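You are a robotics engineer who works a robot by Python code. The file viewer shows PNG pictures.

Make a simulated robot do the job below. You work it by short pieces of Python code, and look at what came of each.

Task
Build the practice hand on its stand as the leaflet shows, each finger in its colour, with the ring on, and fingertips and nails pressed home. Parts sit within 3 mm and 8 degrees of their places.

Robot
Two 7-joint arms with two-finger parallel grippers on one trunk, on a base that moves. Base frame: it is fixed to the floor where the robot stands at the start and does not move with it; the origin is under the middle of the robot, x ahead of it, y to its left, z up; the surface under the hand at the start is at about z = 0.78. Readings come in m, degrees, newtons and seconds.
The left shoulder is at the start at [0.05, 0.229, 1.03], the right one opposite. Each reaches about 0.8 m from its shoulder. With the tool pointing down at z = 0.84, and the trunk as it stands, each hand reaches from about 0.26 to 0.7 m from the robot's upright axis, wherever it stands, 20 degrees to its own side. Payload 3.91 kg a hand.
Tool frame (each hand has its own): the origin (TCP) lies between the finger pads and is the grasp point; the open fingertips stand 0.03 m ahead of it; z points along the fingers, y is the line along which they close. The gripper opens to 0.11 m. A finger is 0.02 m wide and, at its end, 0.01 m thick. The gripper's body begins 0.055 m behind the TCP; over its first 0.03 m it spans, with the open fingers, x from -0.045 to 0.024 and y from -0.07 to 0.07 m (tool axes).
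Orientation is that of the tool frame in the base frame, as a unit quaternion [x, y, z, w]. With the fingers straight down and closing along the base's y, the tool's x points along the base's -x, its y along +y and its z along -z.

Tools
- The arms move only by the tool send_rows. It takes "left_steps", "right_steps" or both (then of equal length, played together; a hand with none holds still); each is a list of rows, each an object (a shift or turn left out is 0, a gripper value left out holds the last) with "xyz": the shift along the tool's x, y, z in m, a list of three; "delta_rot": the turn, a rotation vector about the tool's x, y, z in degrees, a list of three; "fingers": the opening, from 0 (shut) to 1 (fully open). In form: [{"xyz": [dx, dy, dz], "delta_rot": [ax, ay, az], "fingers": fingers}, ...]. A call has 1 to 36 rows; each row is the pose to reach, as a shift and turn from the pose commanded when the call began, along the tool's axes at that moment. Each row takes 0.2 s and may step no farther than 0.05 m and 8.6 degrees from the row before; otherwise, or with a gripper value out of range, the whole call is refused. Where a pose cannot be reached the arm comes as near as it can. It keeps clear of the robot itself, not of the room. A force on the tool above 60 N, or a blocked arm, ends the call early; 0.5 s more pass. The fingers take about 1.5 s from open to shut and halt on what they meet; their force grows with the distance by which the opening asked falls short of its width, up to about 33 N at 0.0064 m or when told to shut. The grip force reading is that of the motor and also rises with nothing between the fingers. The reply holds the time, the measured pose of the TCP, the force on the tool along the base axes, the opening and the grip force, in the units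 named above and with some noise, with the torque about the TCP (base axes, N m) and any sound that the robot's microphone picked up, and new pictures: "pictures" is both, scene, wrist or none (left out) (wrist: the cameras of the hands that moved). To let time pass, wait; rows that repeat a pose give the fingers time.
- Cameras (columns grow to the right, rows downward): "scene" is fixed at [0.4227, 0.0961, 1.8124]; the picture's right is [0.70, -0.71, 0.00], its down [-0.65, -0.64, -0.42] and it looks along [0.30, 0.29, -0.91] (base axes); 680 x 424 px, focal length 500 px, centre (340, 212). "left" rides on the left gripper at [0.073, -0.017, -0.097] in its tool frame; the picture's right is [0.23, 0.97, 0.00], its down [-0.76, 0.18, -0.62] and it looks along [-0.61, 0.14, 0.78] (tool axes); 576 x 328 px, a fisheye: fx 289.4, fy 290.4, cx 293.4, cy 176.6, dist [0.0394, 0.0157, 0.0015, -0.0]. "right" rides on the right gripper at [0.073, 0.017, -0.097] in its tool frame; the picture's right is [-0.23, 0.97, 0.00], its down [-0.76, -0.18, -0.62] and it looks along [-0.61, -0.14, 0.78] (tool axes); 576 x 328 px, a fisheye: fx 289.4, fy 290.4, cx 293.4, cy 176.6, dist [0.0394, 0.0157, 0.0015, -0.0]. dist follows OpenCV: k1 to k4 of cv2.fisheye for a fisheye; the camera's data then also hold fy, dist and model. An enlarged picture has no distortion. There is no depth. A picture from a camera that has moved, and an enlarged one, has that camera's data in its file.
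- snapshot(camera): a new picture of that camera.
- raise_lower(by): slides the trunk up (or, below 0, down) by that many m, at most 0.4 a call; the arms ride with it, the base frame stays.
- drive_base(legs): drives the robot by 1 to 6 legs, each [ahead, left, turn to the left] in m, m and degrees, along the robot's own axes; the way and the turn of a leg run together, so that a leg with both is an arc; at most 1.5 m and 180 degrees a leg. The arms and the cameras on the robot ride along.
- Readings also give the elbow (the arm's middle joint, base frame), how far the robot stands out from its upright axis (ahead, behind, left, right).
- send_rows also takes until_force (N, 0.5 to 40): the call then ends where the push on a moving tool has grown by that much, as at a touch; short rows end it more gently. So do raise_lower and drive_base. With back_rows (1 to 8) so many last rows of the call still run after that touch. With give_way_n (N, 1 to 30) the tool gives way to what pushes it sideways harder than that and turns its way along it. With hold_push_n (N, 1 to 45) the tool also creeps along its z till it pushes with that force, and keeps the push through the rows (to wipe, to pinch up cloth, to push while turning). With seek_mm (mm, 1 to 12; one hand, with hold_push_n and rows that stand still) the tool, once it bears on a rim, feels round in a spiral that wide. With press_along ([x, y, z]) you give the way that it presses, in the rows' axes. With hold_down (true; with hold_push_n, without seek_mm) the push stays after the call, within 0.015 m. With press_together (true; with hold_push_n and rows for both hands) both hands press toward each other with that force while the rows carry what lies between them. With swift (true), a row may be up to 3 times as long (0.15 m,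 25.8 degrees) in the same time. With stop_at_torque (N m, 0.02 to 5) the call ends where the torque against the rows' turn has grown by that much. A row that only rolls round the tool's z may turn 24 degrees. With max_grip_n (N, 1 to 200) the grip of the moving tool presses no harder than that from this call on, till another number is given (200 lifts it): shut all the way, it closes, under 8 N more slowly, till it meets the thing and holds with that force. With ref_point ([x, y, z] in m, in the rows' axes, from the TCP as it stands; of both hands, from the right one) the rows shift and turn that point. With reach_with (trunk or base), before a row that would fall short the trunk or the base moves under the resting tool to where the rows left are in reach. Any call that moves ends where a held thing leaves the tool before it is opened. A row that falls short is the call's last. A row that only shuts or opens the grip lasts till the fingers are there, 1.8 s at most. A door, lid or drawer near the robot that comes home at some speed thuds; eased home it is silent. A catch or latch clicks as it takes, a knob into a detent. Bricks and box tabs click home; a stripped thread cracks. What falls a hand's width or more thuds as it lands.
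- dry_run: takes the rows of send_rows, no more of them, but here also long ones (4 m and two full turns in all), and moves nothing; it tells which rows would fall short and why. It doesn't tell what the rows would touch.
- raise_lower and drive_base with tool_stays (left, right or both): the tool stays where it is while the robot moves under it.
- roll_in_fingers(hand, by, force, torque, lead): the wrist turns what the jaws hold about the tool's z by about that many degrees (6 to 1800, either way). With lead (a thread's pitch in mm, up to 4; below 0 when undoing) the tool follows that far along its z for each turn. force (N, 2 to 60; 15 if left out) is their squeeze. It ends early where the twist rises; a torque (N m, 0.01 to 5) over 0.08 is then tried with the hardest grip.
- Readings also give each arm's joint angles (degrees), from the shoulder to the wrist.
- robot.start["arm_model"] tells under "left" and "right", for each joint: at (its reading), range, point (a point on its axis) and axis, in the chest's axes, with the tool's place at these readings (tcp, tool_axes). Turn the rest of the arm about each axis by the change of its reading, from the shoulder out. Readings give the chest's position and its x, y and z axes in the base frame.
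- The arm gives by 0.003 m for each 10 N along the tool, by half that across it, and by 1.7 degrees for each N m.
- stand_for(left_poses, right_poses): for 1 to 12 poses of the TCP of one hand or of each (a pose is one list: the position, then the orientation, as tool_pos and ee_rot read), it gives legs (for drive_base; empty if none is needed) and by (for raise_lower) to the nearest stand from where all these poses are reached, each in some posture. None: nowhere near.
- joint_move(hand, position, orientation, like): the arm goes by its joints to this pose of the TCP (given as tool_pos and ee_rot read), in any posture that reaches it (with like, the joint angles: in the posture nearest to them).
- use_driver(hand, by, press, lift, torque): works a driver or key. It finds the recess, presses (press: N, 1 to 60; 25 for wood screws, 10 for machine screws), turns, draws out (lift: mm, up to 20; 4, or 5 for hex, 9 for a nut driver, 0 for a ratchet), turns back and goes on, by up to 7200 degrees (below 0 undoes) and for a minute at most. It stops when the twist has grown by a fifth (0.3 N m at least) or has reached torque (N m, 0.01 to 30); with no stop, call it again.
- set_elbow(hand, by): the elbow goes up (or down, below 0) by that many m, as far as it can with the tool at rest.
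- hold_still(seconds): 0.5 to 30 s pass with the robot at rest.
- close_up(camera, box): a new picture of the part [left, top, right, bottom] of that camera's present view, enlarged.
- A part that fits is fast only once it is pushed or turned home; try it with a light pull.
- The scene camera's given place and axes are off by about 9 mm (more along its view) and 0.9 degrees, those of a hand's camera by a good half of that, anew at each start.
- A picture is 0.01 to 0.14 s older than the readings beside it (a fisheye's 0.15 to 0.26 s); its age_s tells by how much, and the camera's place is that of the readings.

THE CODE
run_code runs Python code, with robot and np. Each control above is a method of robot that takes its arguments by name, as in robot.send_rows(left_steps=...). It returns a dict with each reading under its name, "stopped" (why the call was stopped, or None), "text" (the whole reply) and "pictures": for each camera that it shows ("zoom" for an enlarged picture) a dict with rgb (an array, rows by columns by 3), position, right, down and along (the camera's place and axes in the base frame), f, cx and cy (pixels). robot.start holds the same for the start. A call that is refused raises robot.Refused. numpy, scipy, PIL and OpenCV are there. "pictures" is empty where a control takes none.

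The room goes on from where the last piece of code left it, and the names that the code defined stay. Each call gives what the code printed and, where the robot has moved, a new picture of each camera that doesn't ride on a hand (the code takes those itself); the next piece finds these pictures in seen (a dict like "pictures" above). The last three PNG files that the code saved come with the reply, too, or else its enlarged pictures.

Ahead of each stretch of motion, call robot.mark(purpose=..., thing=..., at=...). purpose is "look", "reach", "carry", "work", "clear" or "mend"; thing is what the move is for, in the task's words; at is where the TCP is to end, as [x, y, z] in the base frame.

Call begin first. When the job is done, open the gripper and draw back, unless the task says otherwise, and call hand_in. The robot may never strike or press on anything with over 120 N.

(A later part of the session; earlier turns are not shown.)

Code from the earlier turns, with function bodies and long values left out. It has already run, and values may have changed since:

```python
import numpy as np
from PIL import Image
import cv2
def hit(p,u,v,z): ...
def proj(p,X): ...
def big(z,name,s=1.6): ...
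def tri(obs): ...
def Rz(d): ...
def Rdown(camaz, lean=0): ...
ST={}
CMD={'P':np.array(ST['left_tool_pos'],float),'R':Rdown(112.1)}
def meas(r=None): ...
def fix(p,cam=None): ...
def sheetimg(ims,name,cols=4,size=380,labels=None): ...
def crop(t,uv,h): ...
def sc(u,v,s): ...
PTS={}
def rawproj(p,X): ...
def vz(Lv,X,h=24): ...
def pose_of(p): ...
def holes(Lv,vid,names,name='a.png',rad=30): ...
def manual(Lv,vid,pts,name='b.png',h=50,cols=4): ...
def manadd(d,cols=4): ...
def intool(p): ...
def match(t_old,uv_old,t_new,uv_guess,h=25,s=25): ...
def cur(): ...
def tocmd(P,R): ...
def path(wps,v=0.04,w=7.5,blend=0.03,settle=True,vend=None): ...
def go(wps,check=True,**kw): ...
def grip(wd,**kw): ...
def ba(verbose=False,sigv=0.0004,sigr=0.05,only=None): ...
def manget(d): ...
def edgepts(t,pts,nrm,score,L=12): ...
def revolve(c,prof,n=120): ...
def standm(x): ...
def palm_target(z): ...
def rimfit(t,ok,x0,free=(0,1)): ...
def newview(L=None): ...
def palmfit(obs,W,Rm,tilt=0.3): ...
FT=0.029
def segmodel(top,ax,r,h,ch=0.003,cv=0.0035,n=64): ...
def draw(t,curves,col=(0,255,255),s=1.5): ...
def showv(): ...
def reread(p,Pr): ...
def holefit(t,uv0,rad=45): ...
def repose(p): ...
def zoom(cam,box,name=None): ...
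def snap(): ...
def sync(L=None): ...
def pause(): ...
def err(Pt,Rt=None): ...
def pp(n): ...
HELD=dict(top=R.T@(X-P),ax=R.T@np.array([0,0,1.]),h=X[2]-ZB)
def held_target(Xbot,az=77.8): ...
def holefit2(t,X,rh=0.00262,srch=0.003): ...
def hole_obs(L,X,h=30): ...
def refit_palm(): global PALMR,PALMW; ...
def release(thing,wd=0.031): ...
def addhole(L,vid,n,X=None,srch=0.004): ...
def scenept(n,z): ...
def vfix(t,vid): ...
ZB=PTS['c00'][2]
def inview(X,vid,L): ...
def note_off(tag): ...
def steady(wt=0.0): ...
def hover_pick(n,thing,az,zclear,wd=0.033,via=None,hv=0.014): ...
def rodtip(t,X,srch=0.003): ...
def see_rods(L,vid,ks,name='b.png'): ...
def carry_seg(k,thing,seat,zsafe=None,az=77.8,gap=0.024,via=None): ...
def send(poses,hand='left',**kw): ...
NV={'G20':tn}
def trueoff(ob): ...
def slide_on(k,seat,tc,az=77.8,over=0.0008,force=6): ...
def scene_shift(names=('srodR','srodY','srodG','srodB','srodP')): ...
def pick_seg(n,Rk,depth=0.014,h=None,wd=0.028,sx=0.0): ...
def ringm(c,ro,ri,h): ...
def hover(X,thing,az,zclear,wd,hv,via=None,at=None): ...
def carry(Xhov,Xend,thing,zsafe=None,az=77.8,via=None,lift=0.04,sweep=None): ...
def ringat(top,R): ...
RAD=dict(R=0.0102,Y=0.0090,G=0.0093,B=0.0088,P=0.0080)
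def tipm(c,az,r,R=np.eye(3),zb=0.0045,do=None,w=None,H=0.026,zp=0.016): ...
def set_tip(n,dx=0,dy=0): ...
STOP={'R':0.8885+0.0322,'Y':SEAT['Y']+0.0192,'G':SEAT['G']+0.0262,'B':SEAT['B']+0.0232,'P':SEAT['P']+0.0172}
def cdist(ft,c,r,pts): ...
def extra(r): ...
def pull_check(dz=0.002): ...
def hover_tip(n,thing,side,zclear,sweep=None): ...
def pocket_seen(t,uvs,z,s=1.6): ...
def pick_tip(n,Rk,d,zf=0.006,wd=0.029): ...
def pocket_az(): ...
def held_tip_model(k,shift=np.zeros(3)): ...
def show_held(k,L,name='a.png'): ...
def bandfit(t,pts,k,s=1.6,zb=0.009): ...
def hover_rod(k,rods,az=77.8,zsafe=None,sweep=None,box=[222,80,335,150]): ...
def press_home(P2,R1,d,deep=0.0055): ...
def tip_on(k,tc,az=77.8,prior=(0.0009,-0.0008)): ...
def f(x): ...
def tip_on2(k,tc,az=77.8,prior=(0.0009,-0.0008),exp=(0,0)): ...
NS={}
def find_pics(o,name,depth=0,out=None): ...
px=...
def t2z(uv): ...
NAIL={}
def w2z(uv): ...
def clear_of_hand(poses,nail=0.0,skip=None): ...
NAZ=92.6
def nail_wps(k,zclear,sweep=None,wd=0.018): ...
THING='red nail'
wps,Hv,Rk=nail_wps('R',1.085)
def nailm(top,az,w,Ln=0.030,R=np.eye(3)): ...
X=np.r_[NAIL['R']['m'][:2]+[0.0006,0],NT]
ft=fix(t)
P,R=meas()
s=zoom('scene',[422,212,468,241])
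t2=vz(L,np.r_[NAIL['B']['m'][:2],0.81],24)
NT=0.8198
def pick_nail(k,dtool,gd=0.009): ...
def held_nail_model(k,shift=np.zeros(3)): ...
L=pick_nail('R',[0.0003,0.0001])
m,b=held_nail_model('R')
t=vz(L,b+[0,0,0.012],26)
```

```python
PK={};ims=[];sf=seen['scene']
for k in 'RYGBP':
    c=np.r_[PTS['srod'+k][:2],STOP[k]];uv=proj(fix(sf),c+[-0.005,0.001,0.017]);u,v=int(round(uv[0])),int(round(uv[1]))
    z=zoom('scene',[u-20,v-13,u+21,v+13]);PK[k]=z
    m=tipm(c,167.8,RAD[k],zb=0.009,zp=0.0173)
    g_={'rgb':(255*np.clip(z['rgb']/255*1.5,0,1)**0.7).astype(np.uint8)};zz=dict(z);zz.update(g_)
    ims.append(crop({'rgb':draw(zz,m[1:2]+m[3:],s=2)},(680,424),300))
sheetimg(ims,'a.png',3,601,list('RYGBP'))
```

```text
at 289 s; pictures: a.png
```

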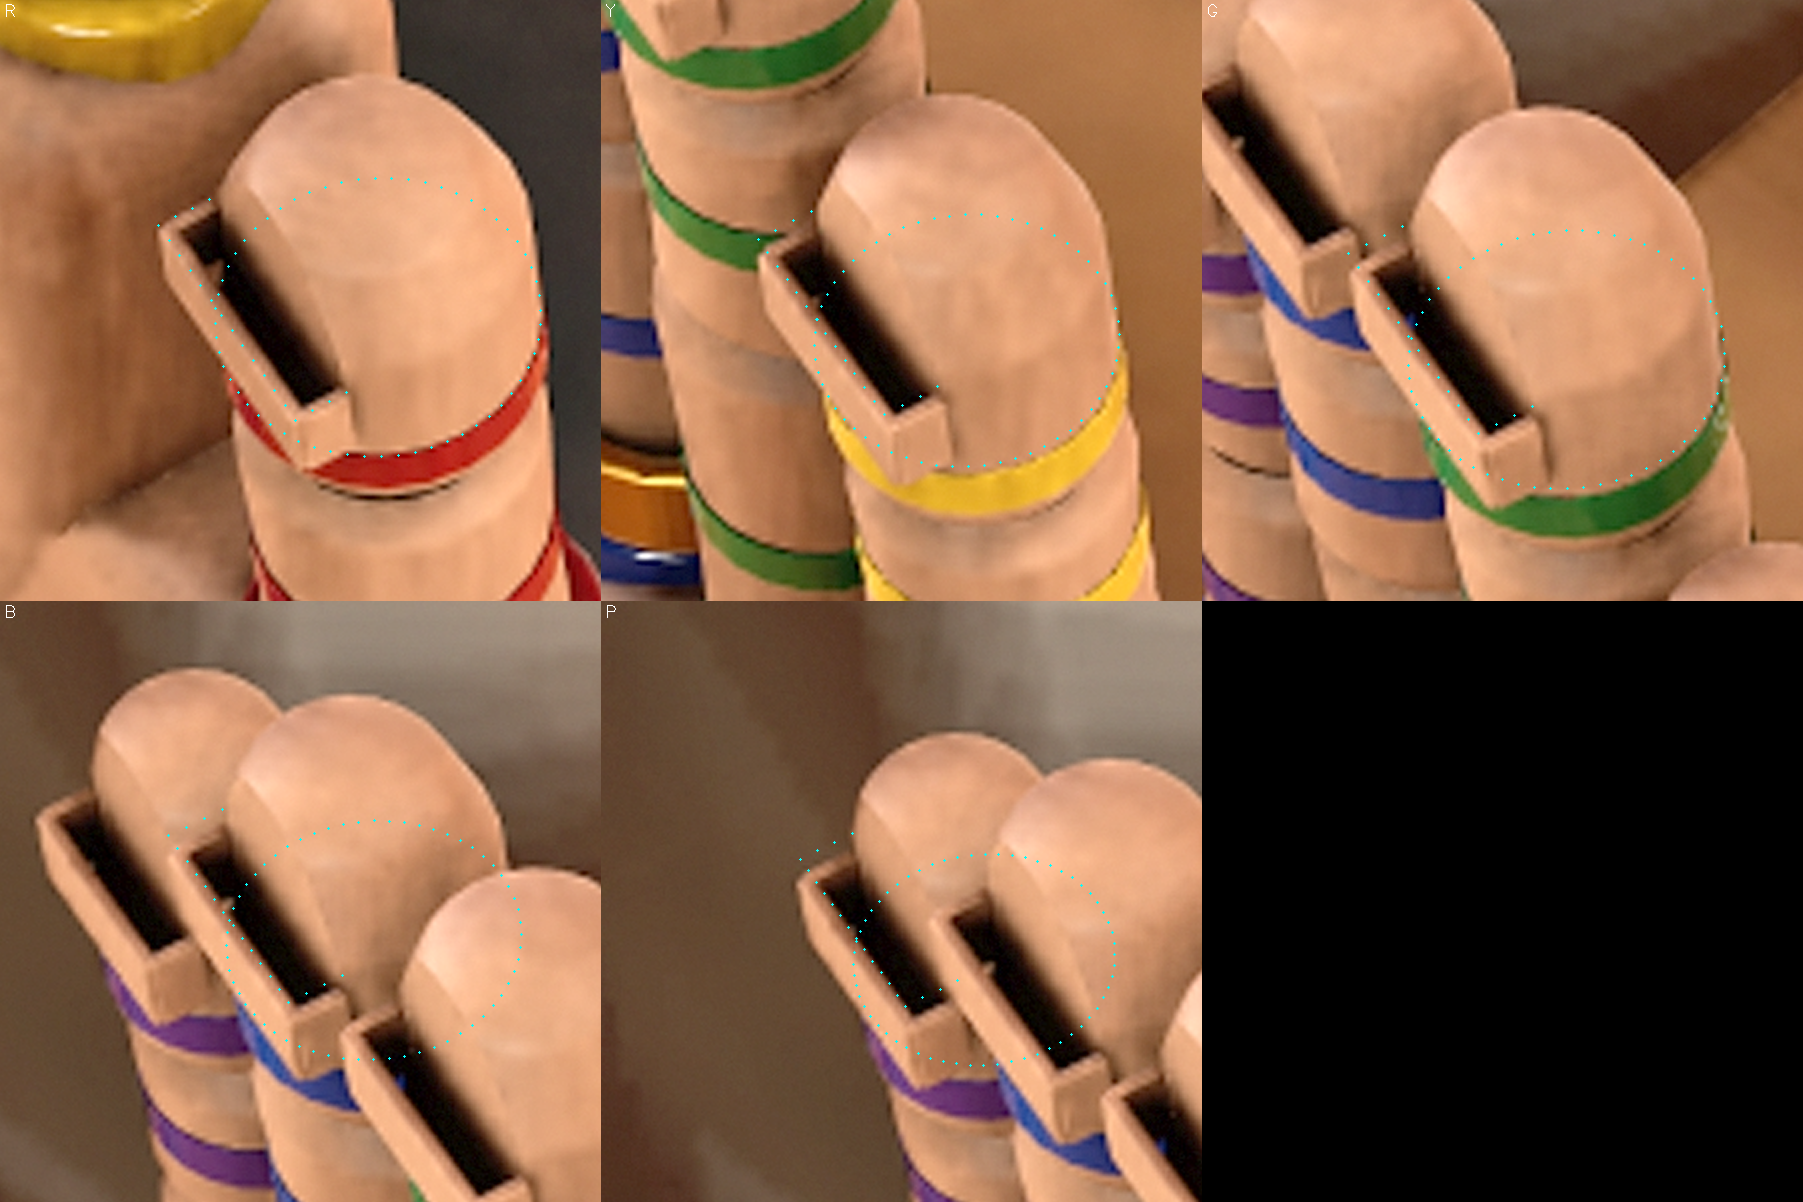

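```python
pc=dict(R=[(178,230),(303,405),(337,387),(158,230),(297,422)],Y=[(175,257),(295,413),(329,394),(158,255),(290,428)],G=[(167,272),(286,436),(321,418),(150,270),(282,451)],B=[(187,255),(298,405),(332,387),(169,252),(293,420)],P=[(213,283),(313,414),(345,397),(196,279),(309,430)])
ER=np.array([np.cos(np.radians(77.8)),np.sin(np.radians(77.8)),0]);NR=np.array([-ER[1],ER[0],0])
POCK={}
from scipy.optimize import brentq
for k,v in pc.items():
    uv=[sc(u+380,w+124,2) for u,w in v];fz=fix(PK[k]);c=PTS['srod'+k]
    f=lambda z:((hit(fz,*uv[0],z)+hit(fz,*uv[1],z)+hit(fz,*uv[3],z)+hit(fz,*uv[4],z))/4-c)@ER
    z=brentq(f,STOP[k],STOP[k]+0.03);X=np.array([hit(fz,*p,z) for p in uv]);loc=np.c_[(X-c)@ER,(X-c)@NR]*1000
    print(k,'z-STOP',round((z-STOP[k])*1000,2),'inner w',round(loc[0,0]-loc[1,0],2),'nail w',round(NAIL[k]['w']*1000,2),'outer wall in',loc[:2,1].round(2),'bed',loc[2,1].round(2),'out',loc[3:,1].round(2),'az',round(np.degrees(np.arctan2(*(X[0]+X[3]-X[1]-X[4])[1::-1])),1))
    POCK[k]=dict(z=z,wi=(loc[0,0]-loc[1,0])/1000,no=loc[:2,1].mean()/1000,ni=(loc[:2,1].mean()-(loc[1,1]-loc[2,1]))/1000,uv=uv)
```

```text
R z-STOP 16.95 inner w 15.31 nail w 14.94 outer wall in [9.43 9.37] bed 6.89 out [10.49 10.32] az 78.2
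Y z-STOP 15.72 inner w 13.56 nail w 13.07 outer wall in [8.5  8.11] bed 5.71 out [9.29 8.9 ] az 79.4
G z-STOP 15.58 inner w 14.12 nail w 13.3 outer wall in [8.64 8.61] bed 6.21 out [9.42 9.35] az 78.0
B z-STOP 15.57 inner w 13.28 nail w 12.81 outer wall in [8.32 8.17] bed 5.78 out [9.13 8.97] az 78.4
P z-STOP 15.22 inner w 12.07 nail w 11.66 outer wall in [7.82 7.5 ] bed 5.19 out [8.57 8.31] az 79.1
at 289 s; pictures: none, as the robot has not moved
```

```python
def pcen(k): 
    return np.r_[(PTS['srod'+k]+NR*(POCK[k]['no']+POCK[k]['ni'])/2)[:2],POCK[k]['z']]
def carry_nail(k,zsafe=0,hv=0.014):
    sync();P0,R0=meas();steady();P,R=cur();Ph,Rh=held_target(pcen(k)+NR*0.0005+[0,0,hv],257.8)
    ztop=max(Ph[2]+0.018,zsafe);e_=np.r_[(P-Ph)[:2]/np.linalg.norm((P-Ph)[:2]),0];Q=np.r_[Ph[:2],ztop-0.003]+e_*0.09
    A=P+[0,0,0.035];Rm=Rdown(175.2)
    wps=[(P+[0,0,0.012],R,None,0.012),(A,R,None,0.025),((A+Q)/2+[0,0,0.02],Rm,None),(Q,Rh,None),(np.r_[Ph[:2],ztop],Rh,None,0.03),(Ph,Rh,None,0.010)]
    ps=path(wps,blend=0.02,settle=False,w=8.0);cl=clear_of_hand(ps,nail=0.022,skip=k);cl2=clear_of_hand(ps[:-2],nail=0.022);print(len(ps),cl,cl2)
    assert cl[0]>5 and cl2[0]>4
    robot.mark(purpose='carry',thing=THING,at=held_target(pcen(k)-[0,0,0.005],257.8)[0].tolist())
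    go(wps,blend=0.02,settle=False,w=8.0);L,vid=pause();err(Ph,Rh);note_off('hov');print(ST['left_joint angles'])
    return L
def pock_model(k):
    c=np.r_[PTS['srod'+k][:2],POCK[k]['z']];p=POCK[k];s_=np.linspace(0,1,8)[:,None]
    A,B,C,D=[c+ER*a*p['wi']/2+NR*n for a,n in ((1,p['no']),(-1,p['no']),(-1,p['ni']),(1,p['ni']))]
    return [A+s_*(B-A),B+s_[::7]*(C-B),D[None]]
def bright(z,g=1.5,ga=0.7):
    zz=dict(z);zz['rgb']=(255*np.clip(z['rgb']/255*g,0,1)**ga).astype(np.uint8);return zz
def look_nail(k,L,model=True):
    m,b=held_nail_model(k);pm=pock_model(k);Xc=(b+pcen(k))/2-ER*0.004
    t=vz(L,Xc,24);uv=proj(fix(seen['scene']),Xc);u,v=int(round(uv[0])),int(round(uv[1]));s=zoom('scene',[u-20,v-13,u+21,v+13])
    cv_=(m+pm) if model else []
    Image.fromarray(draw(bright(t),cv_,s=2)).save('a.png');Image.fromarray(draw(bright(s),cv_,s=2)).save('b.png');return t,s
L=carry_nail('R');t,s=look_nail('R',L)
```

```text
29 (np.float64(13.1), (27, 'Y')) (np.float64(13.8), (26, 'Y'))
stop None t 294.8 pos [0.7565 0.5488 1.0037] F [-0.3, 0.2, 0.3] M [0.03, 0.01, 0.04] w 0.0008 g 32.7
err mm [0.62 0.88 1.41] in tool [-1.   -0.41 -1.41] [ 0.21  0.06 -0.3 ]
hov off [0.42 0.38 1.41]
[68.1, 142.9, -83.2, 81.2, 108.0, -86.1, 84.3]
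at 295 s; pictures: scene, a.png, b.png
```

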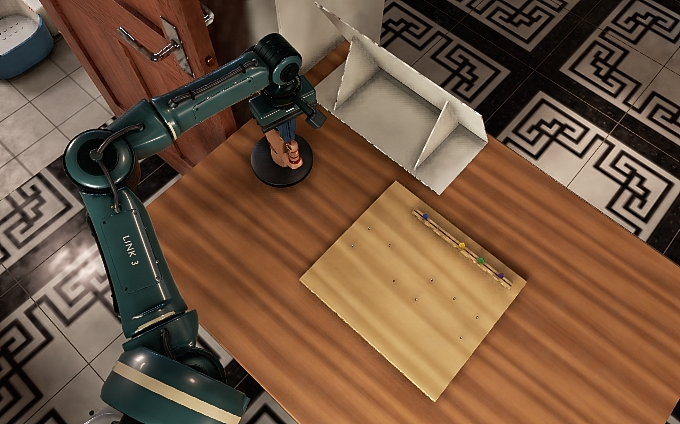

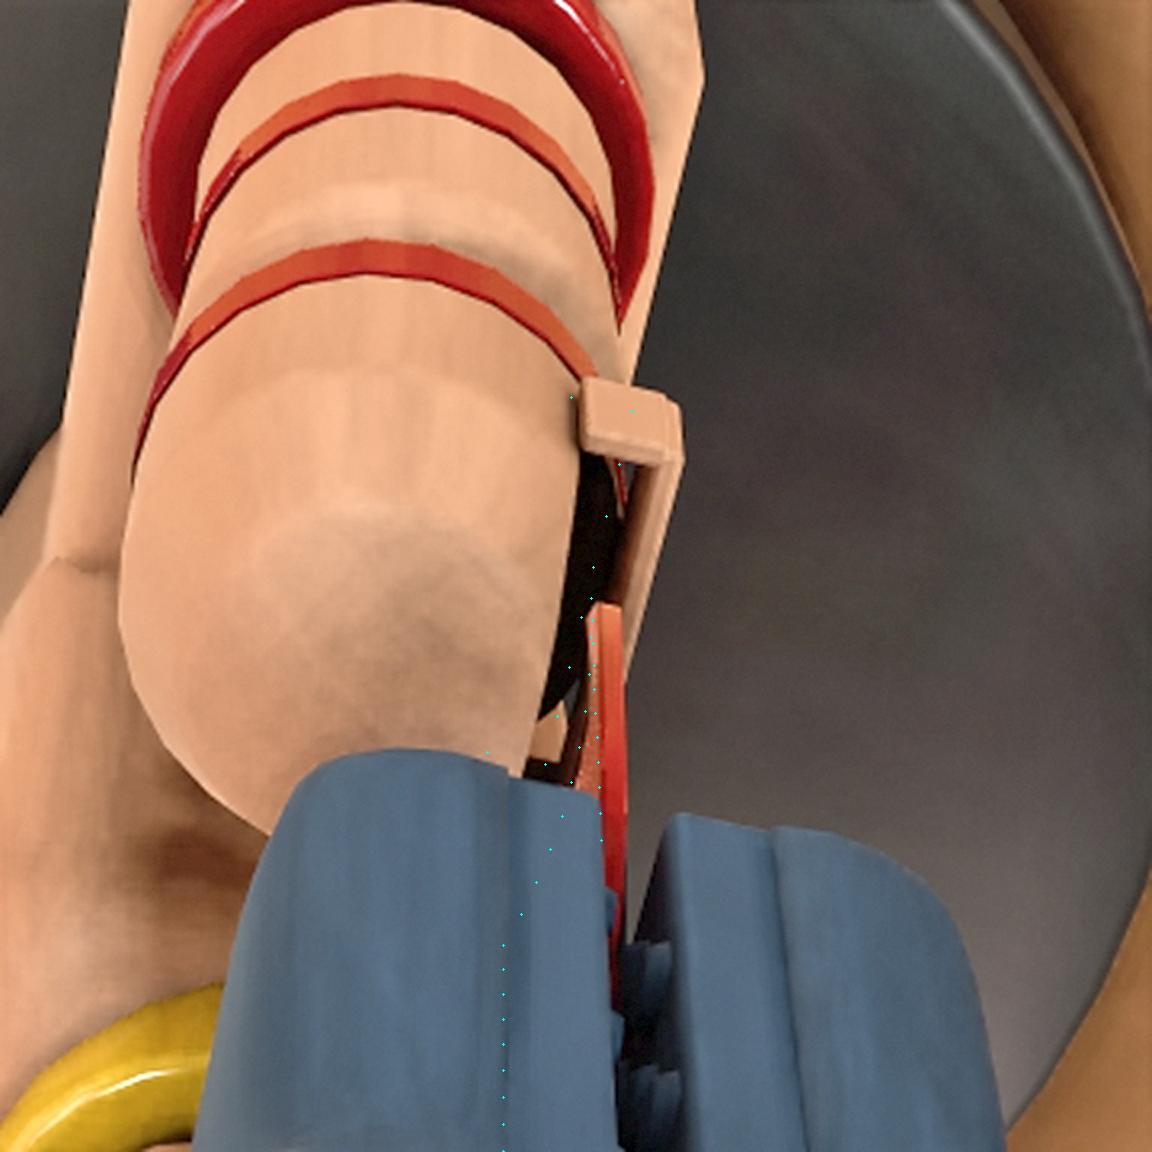

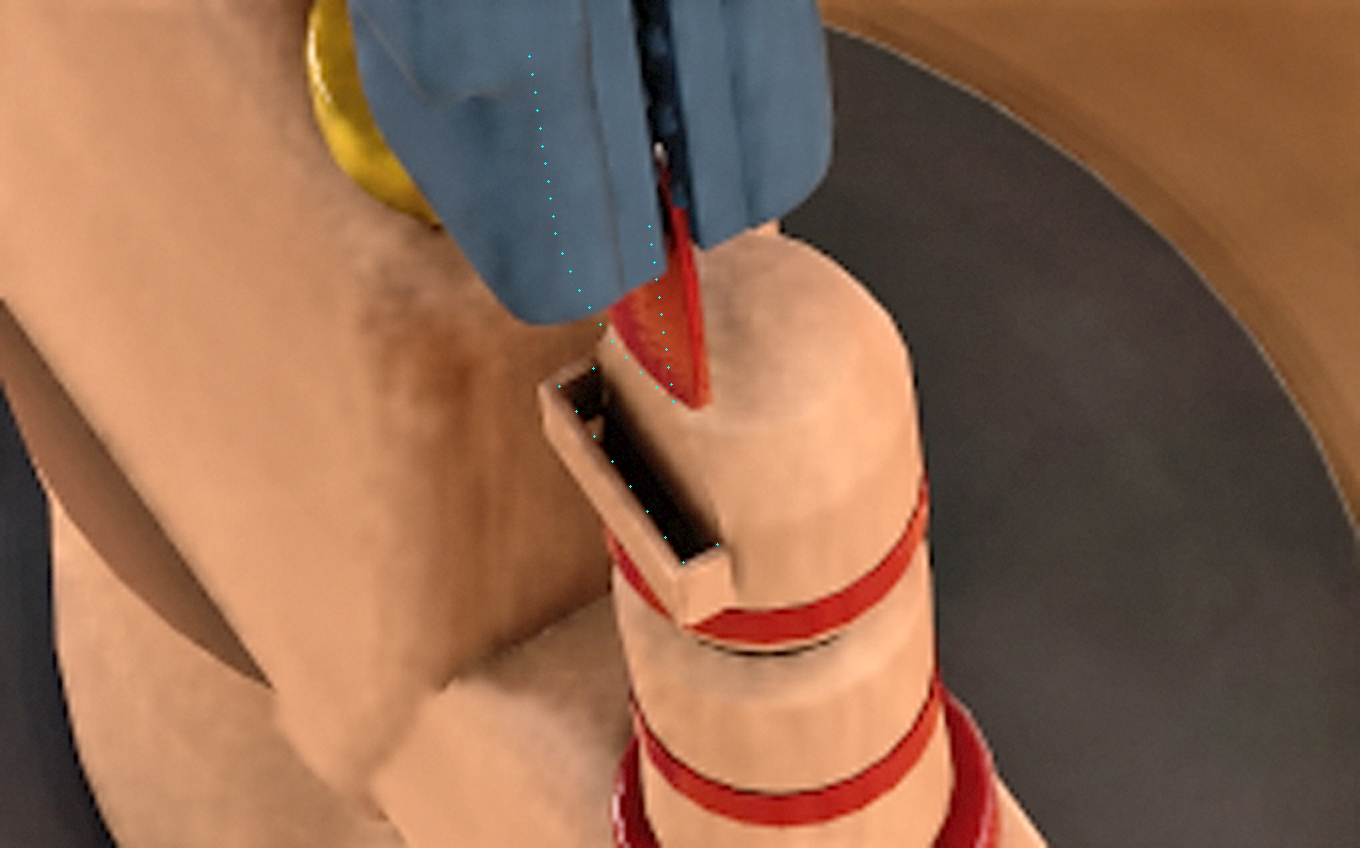

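```python
def corner(k): return np.r_[PTS['srod'+k][:2],POCK[k]['z']]-ER*POCK[k]['wi']/2+NR*POCK[k]['no']
def nail_off(k,t,s,wn,wp,sn,sp=None,s_=2):
    ft=dict(fix(t));fs=fix(s);C=corner(k) if sp is None else hit(fs,*sc(*sp,s_),POCK[k]['z'])
    d=C-hit(ft,*sc(*wp,s_),C[2]);ft['position']=ft['position']+d
    X,res=tri([(ft,*sc(*wn,s_)),(fs,*sc(*sn,s_))]);P,R=meas();Xt=R.T@(X-d-P)
    loc=np.array([(X-C)@ER,(X-C)@NR,X[2]-C[2]])*1000
    print('true-read',(d*1000).round(2),'true-CMD',((P+d-CMD['P'])*1000).round(2),'res',np.round(res[0]*1000,2),'corner in tool',(Xt*1000).round(2),'\nnail corner from pocket corner (along, out, up)',loc.round(2),'want (0.45,-1.7)')
    # same, with the nail's known length below the TCP
    zb=(P+R@(HELD['top']-HELD['ax']*HELD['h']))[2]
    for nm,f_,uv in (('wrist',ft,wn),('scene',fs,sn)):
        Y=hit(f_,*sc(*uv,s_),zb)-C;print('  ',nm,'at model z',np.round([Y@ER*1000,Y@NR*1000,Y[2]*1000],2))
    return loc
loc=nail_off('R',t,s,(609,604),(661,466),(702,406),(683,563))
Image.fromarray(cv2.resize(crop(bright(t),(305,265),70),None,fx=7,fy=7,interpolation=cv2.INTER_CUBIC)).save('a.png')
```

```text
true-read [ 1.16 -2.28  0.  ] true-CMD [ 1.57 -1.89  1.41] res 0.18 corner in tool [ 7.57  0.11 49.22] 
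nail corner from pocket corner (along, out, up) [-0.66 -2.57 16.9 ] want (0.45,-1.7)
   wrist at model z [-0.24 -2.48 15.41]
   scene at model z [ 0.39 -2.91 15.41]
at 295 s; pictures: a.png
```

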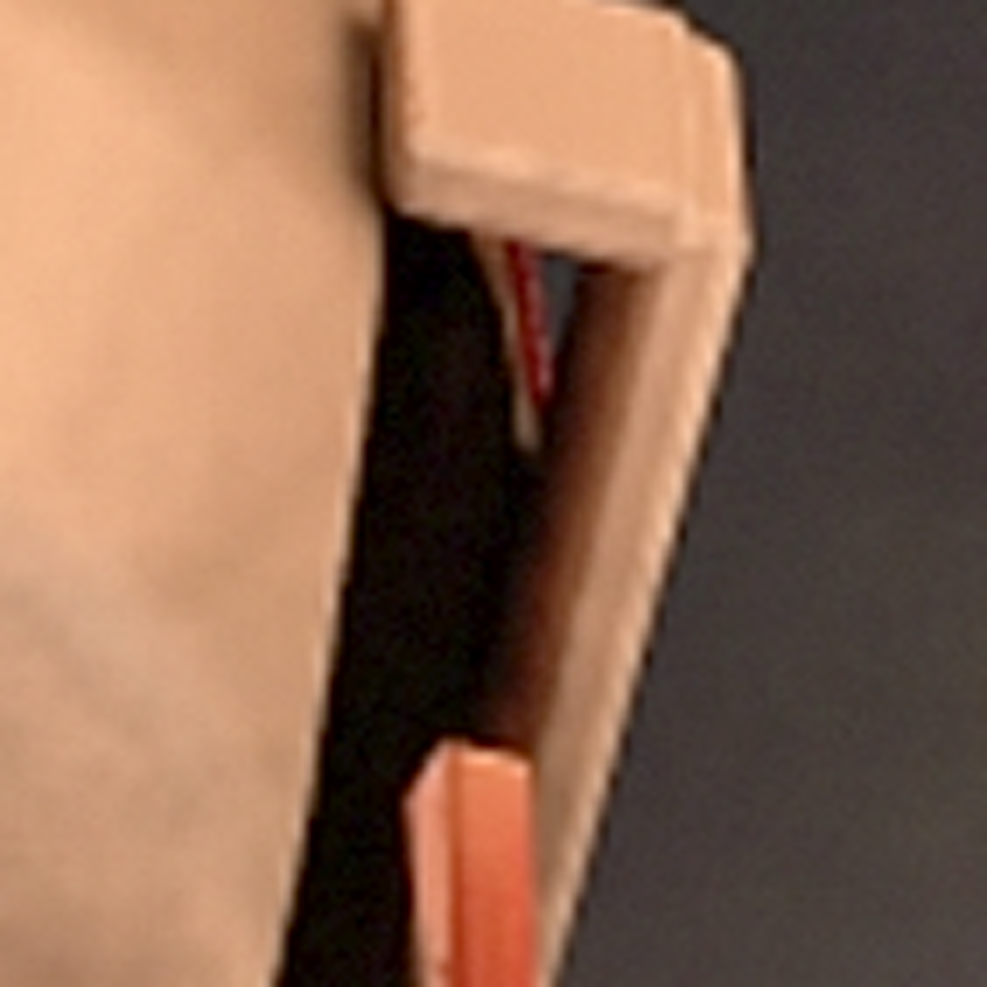

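```python
loc=nail_off('R',t,s,(610,604.8),(657,465),(702,406),(683,563))
def nudge(dal,dout,dz,step=0.006,**kw):
    """shift of the commanded pose, mm along the row, outward, up"""
    sync();P,R=cur();d=(ER*dal+NR*dout)/1000;Pn=P+d+[0,0,dz/1000]
    wps=[(P+d+[0,0,dz/1000*0.4],R,None,step),(Pn,R,None,step)]
    r=go(wps,blend=0.002,settle=False,**kw);e=(meas()[0]-Pn)*1000;print('lag along/out/up',np.round([e@ER,e@NR,e[2]],2),extra(r));return r
nudge(0.95,0.9,-13.3)
L,vid=pause();note_off('low');t,s=look_nail('R',L,model=False)
```

```text
true-read [ 1.   -2.24  0.  ] true-CMD [ 1.41 -1.86  1.41] res 0.13 corner in tool [ 7.78  0.08 48.76] 
nail corner from pocket corner (along, out, up) [-0.87 -2.44 17.35] want (0.45,-1.7)
   wrist at model z [-0.21 -2.27 15.41]
   scene at model z [ 0.39 -2.91 15.41]
stop None t 296.5 pos [0.755  0.5499 0.9893] F [-0.7, 0.3, 0.3] M [0.0, -0.01, 0.01] w 0.0008 g 32.6
lag along/out/up [-0.07  0.72 -1.2 ] {}
low off [-0.4   0.46  0.31]
at 297 s; pictures: scene, a.png, b.png
```

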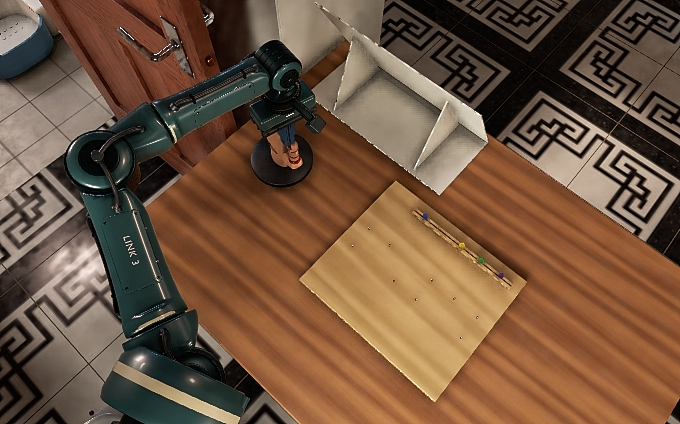

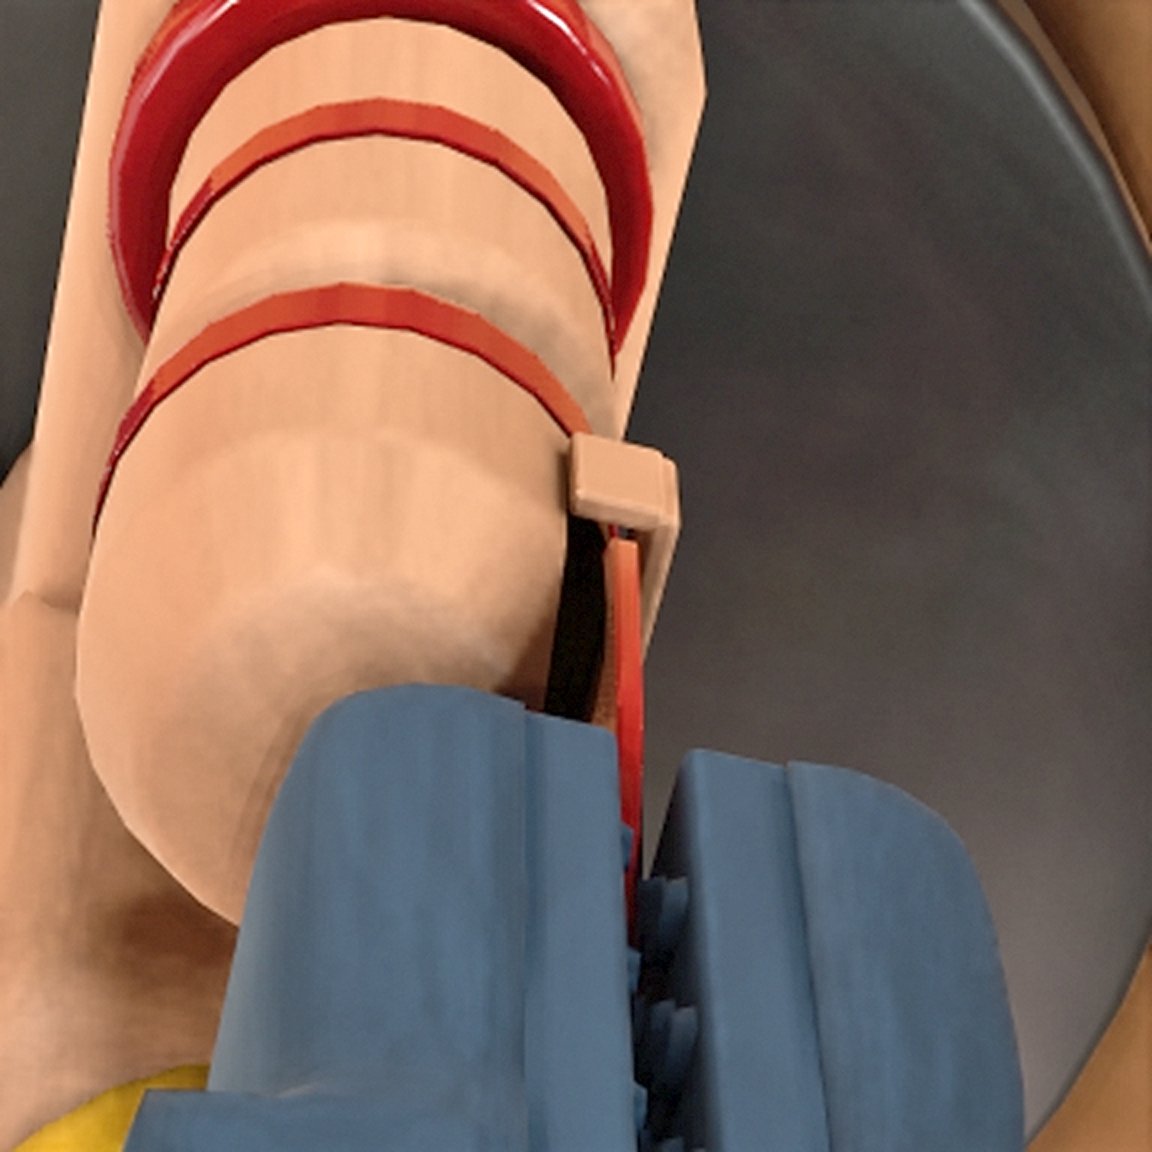

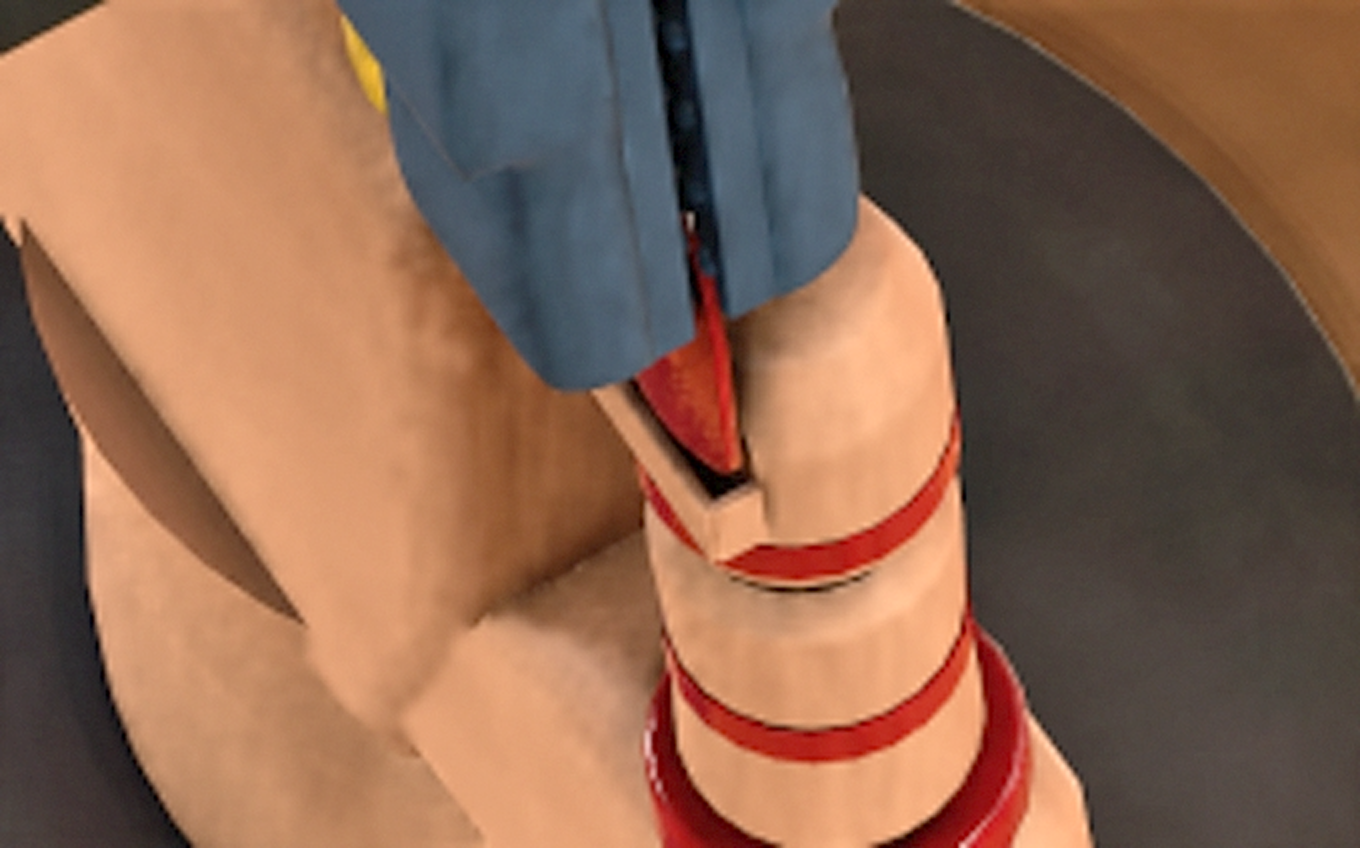

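```python
def detail(t,s,wc,scn,h=50,f=9):
    """wc, scn: centres in the 2x pictures"""
    global DET
    c1=np.round(sc(*wc,2));c2=np.round(sc(*scn,2));DET=(c1,c2,h,f)
    a_=cv2.resize(crop(bright(t),c1,h),None,fx=f,fy=f,interpolation=cv2.INTER_CUBIC);b_=cv2.resize(crop(bright(s),c2,h),None,fx=f,fy=f,interpolation=cv2.INTER_CUBIC)
    Image.fromarray(np.hstack([a_,b_])).save('c.png')
def nail_off_d(k,t,s,wn,wp,sn,sp):
    c1,c2,h,f=DET;W=(2*h+1)*f
    a=lambda p:sc(*p,f)-h+c1;b=lambda p:sc(p[0]-W,p[1],f)-h+c2
    return nail_off(k,t,s,a(wn),a(wp),b(sn),b(sp),s_=1)
detail(t,s,(635,540),(725,475))
```

```text
at 297 s; pictures: c.png
```

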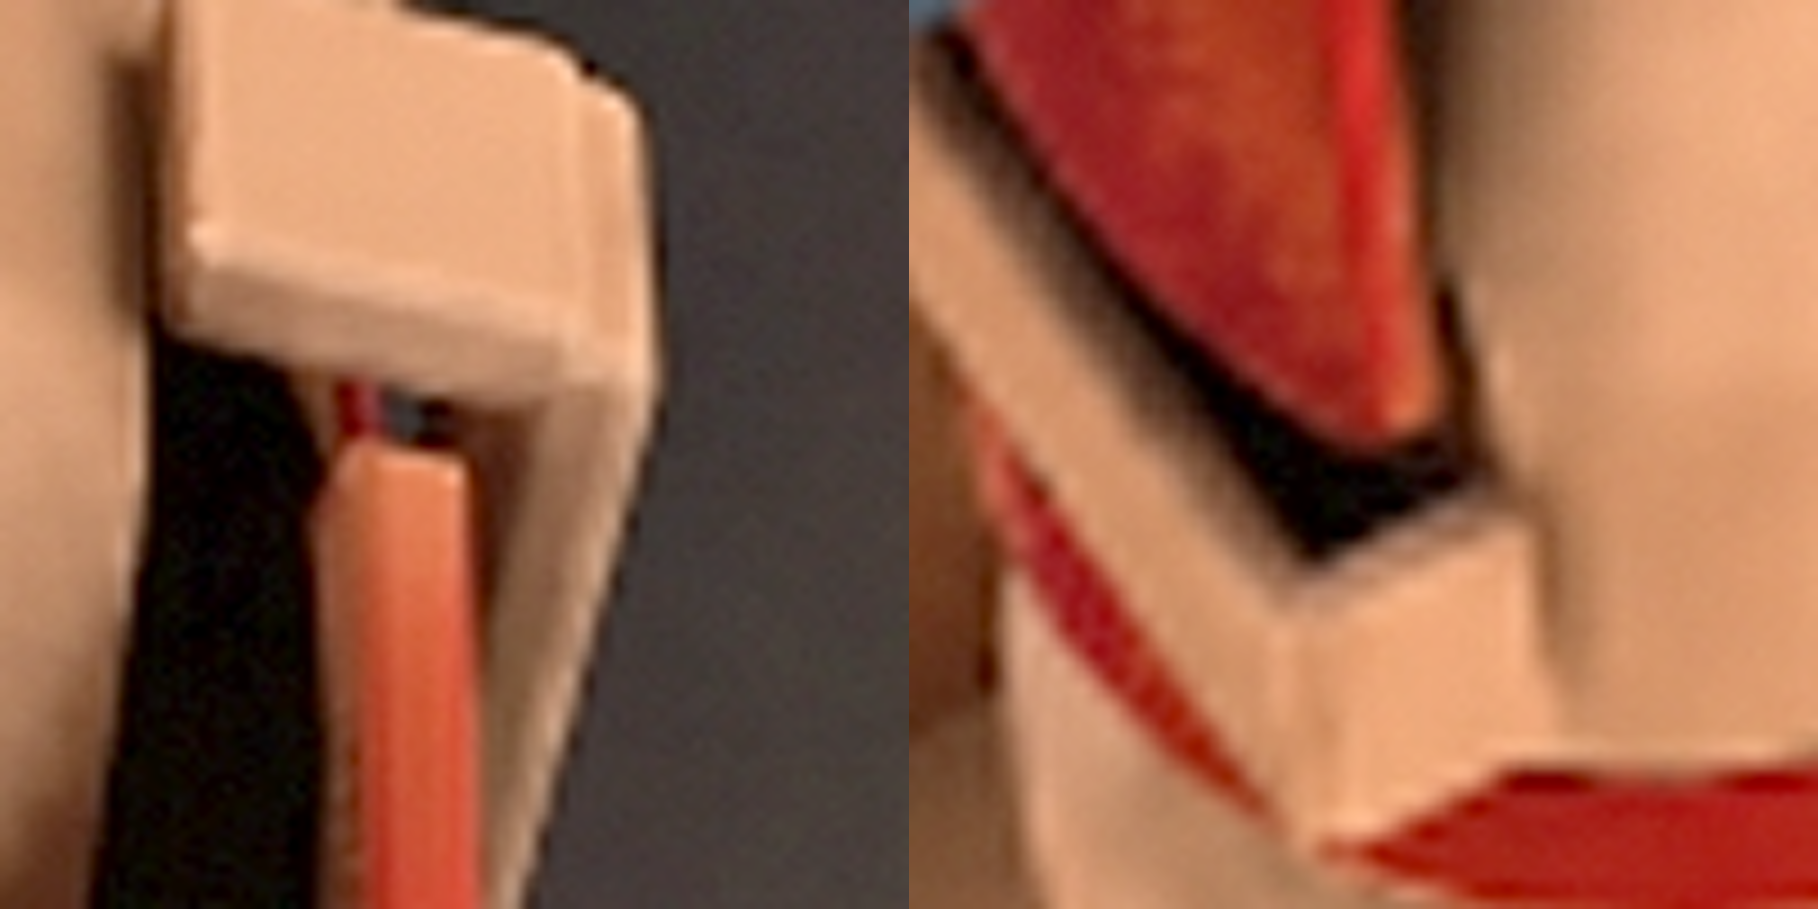

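```python
loc=nail_off_d('R',t,s,(415,450),(555,408),(1405,434),(1312,578))
```

```text
true-read [ 1.25 -2.85  0.  ] true-CMD [ 0.84 -2.39  0.31] res 0.07 corner in tool [ 8.1  -0.04 48.21] 
nail corner from pocket corner (along, out, up) [-0.75 -1.42  3.5 ] want (0.45,-1.7)
   wrist at model z [ 0.19 -1.16  1.01]
   scene at model z [ 0.74 -2.04  1.01]
at 297 s; pictures: none, as the robot has not moved
```

```python
robot.mark(purpose='work',thing=THING,at=(meas()[0]-[0,0,0.008]).tolist())
def feel(dal,dout,dz,first=-0.8,uf=3):
    sync();P,R=cur();d=(ER*dal+NR*dout)/1000;Pn=P+d+[0,0,dz/1000]
    r=go([(P+d+[0,0,first/1000],R,None,0.0012),(Pn,R,None,0.002)],blend=0.0003,settle=False,until_force=uf);e=(meas()[0]-Pn)*1000
    print('lag along/out/up',np.round([e@ER,e@NR,e[2]],2),extra(r));return r
r=feel(1.05,-0.45,-5.5)
L,vid=pause();note_off('in');print(ST['left_contact_force']);t,s=look_nail('R',L,model=False)
```

```text
stop None t 298.5 pos [0.7554 0.5494 0.9833] F [0.3, 1.5, -0.1] M [0.04, -0.03, 0.02] w 0.0008 g 33.8
lag along/out/up [-1.43 -0.14 -0.6 ] {}
in off [-0.47 -0.87 -0.29]
[-0.2, 0.8, 0.4]
at 299 s; pictures: scene, a.png, b.png
```

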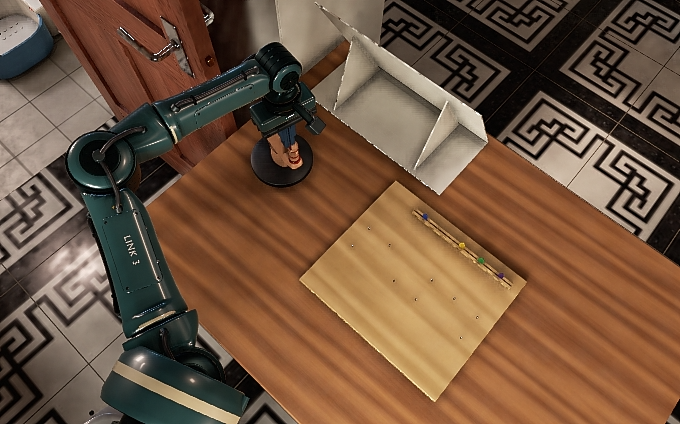

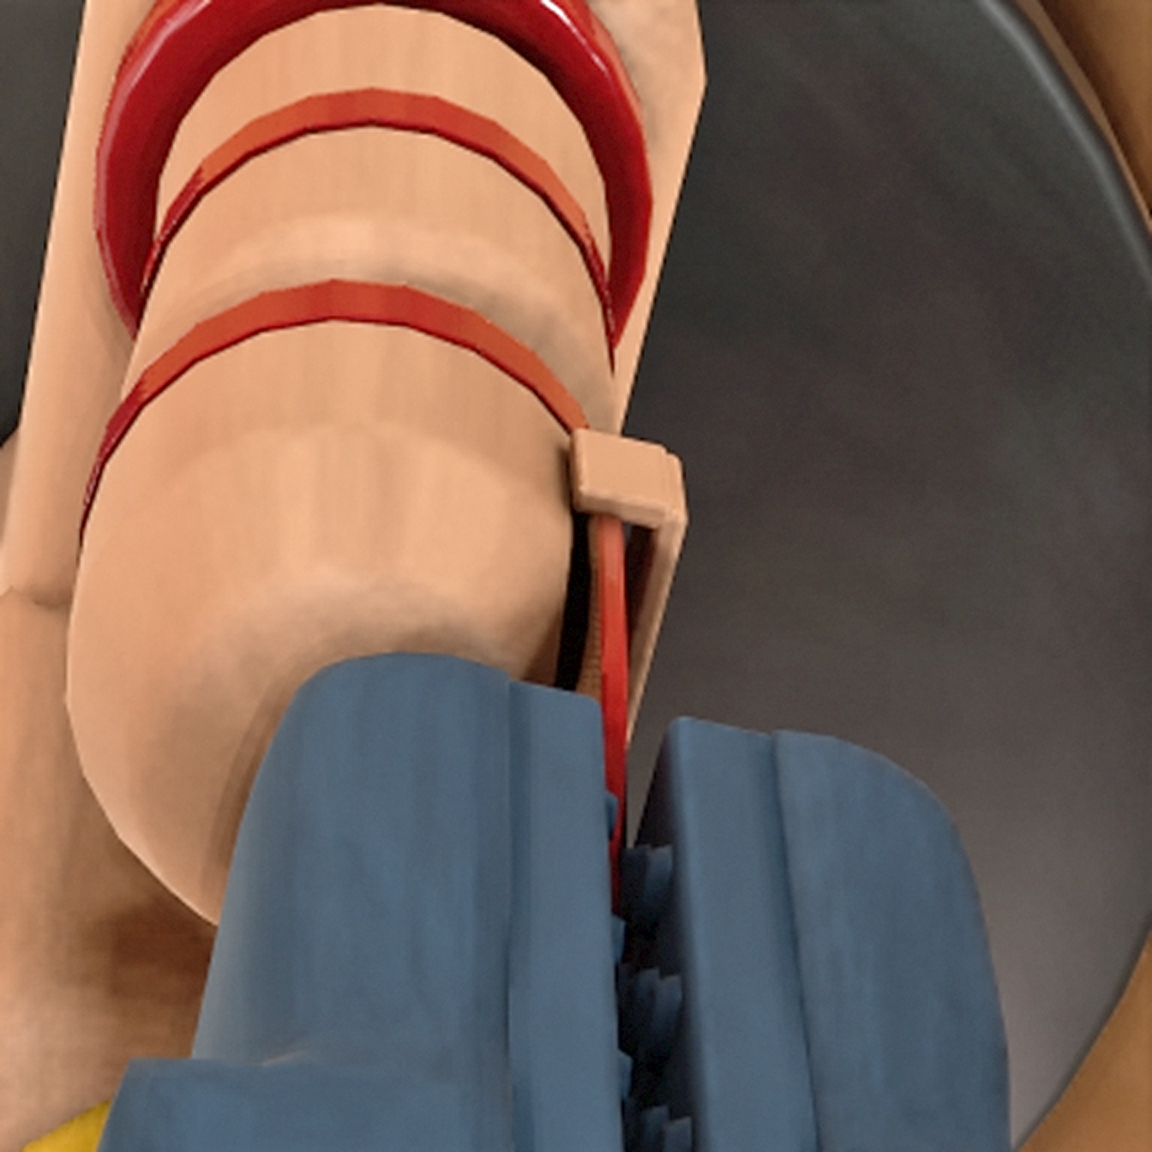

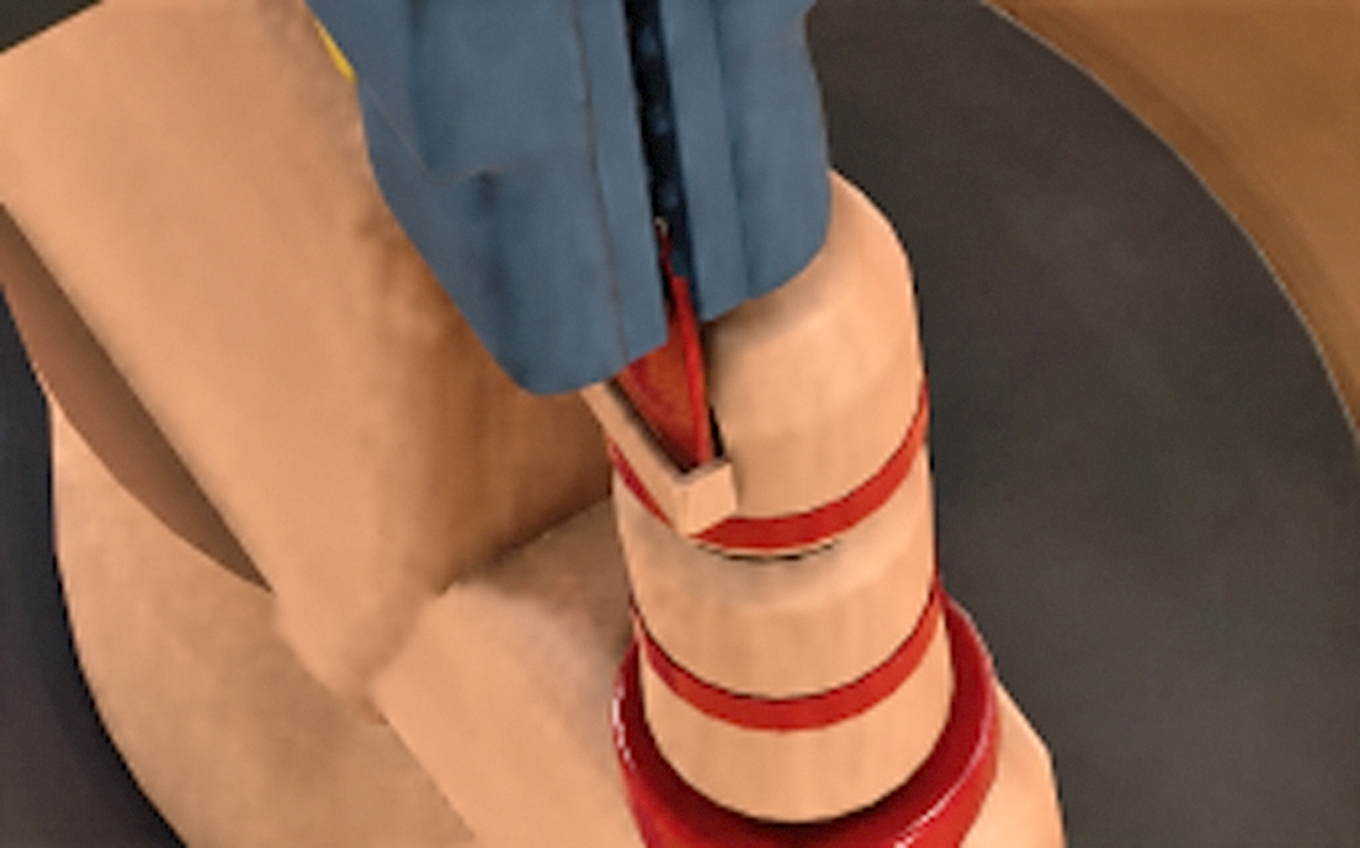

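```python
sync();P,R=cur();z0=meas()[0][2]
r=go([(P-[0,0,0.008],R,None,0.002)],settle=False,until_force=10);print('sank',(z0-meas()[0][2])*1000,extra(r))
L=snap();t,s=look_nail('R',L,model=False)
```

```text
stop stopped in row 6 (left hand): the force on the tool changed by as much as was asked; the commanded pose now lies on the row's line, as far along as the tool got t 300.8 pos [0.7567 0.5508 0.9819] F [0.3, 1.3, 2.9] M [0.06, -0.03, -0.01] w 0.0008 g 32.9
sank 1.3999999999999568 {'heard': 'snap', 'stopped in row 6 (left hand)': "the force on the tool changed by as much as was asked; the commanded pose now lies on the row's line, as far along as the tool got"}
at 301 s; pictures: scene, a.png, b.png
```

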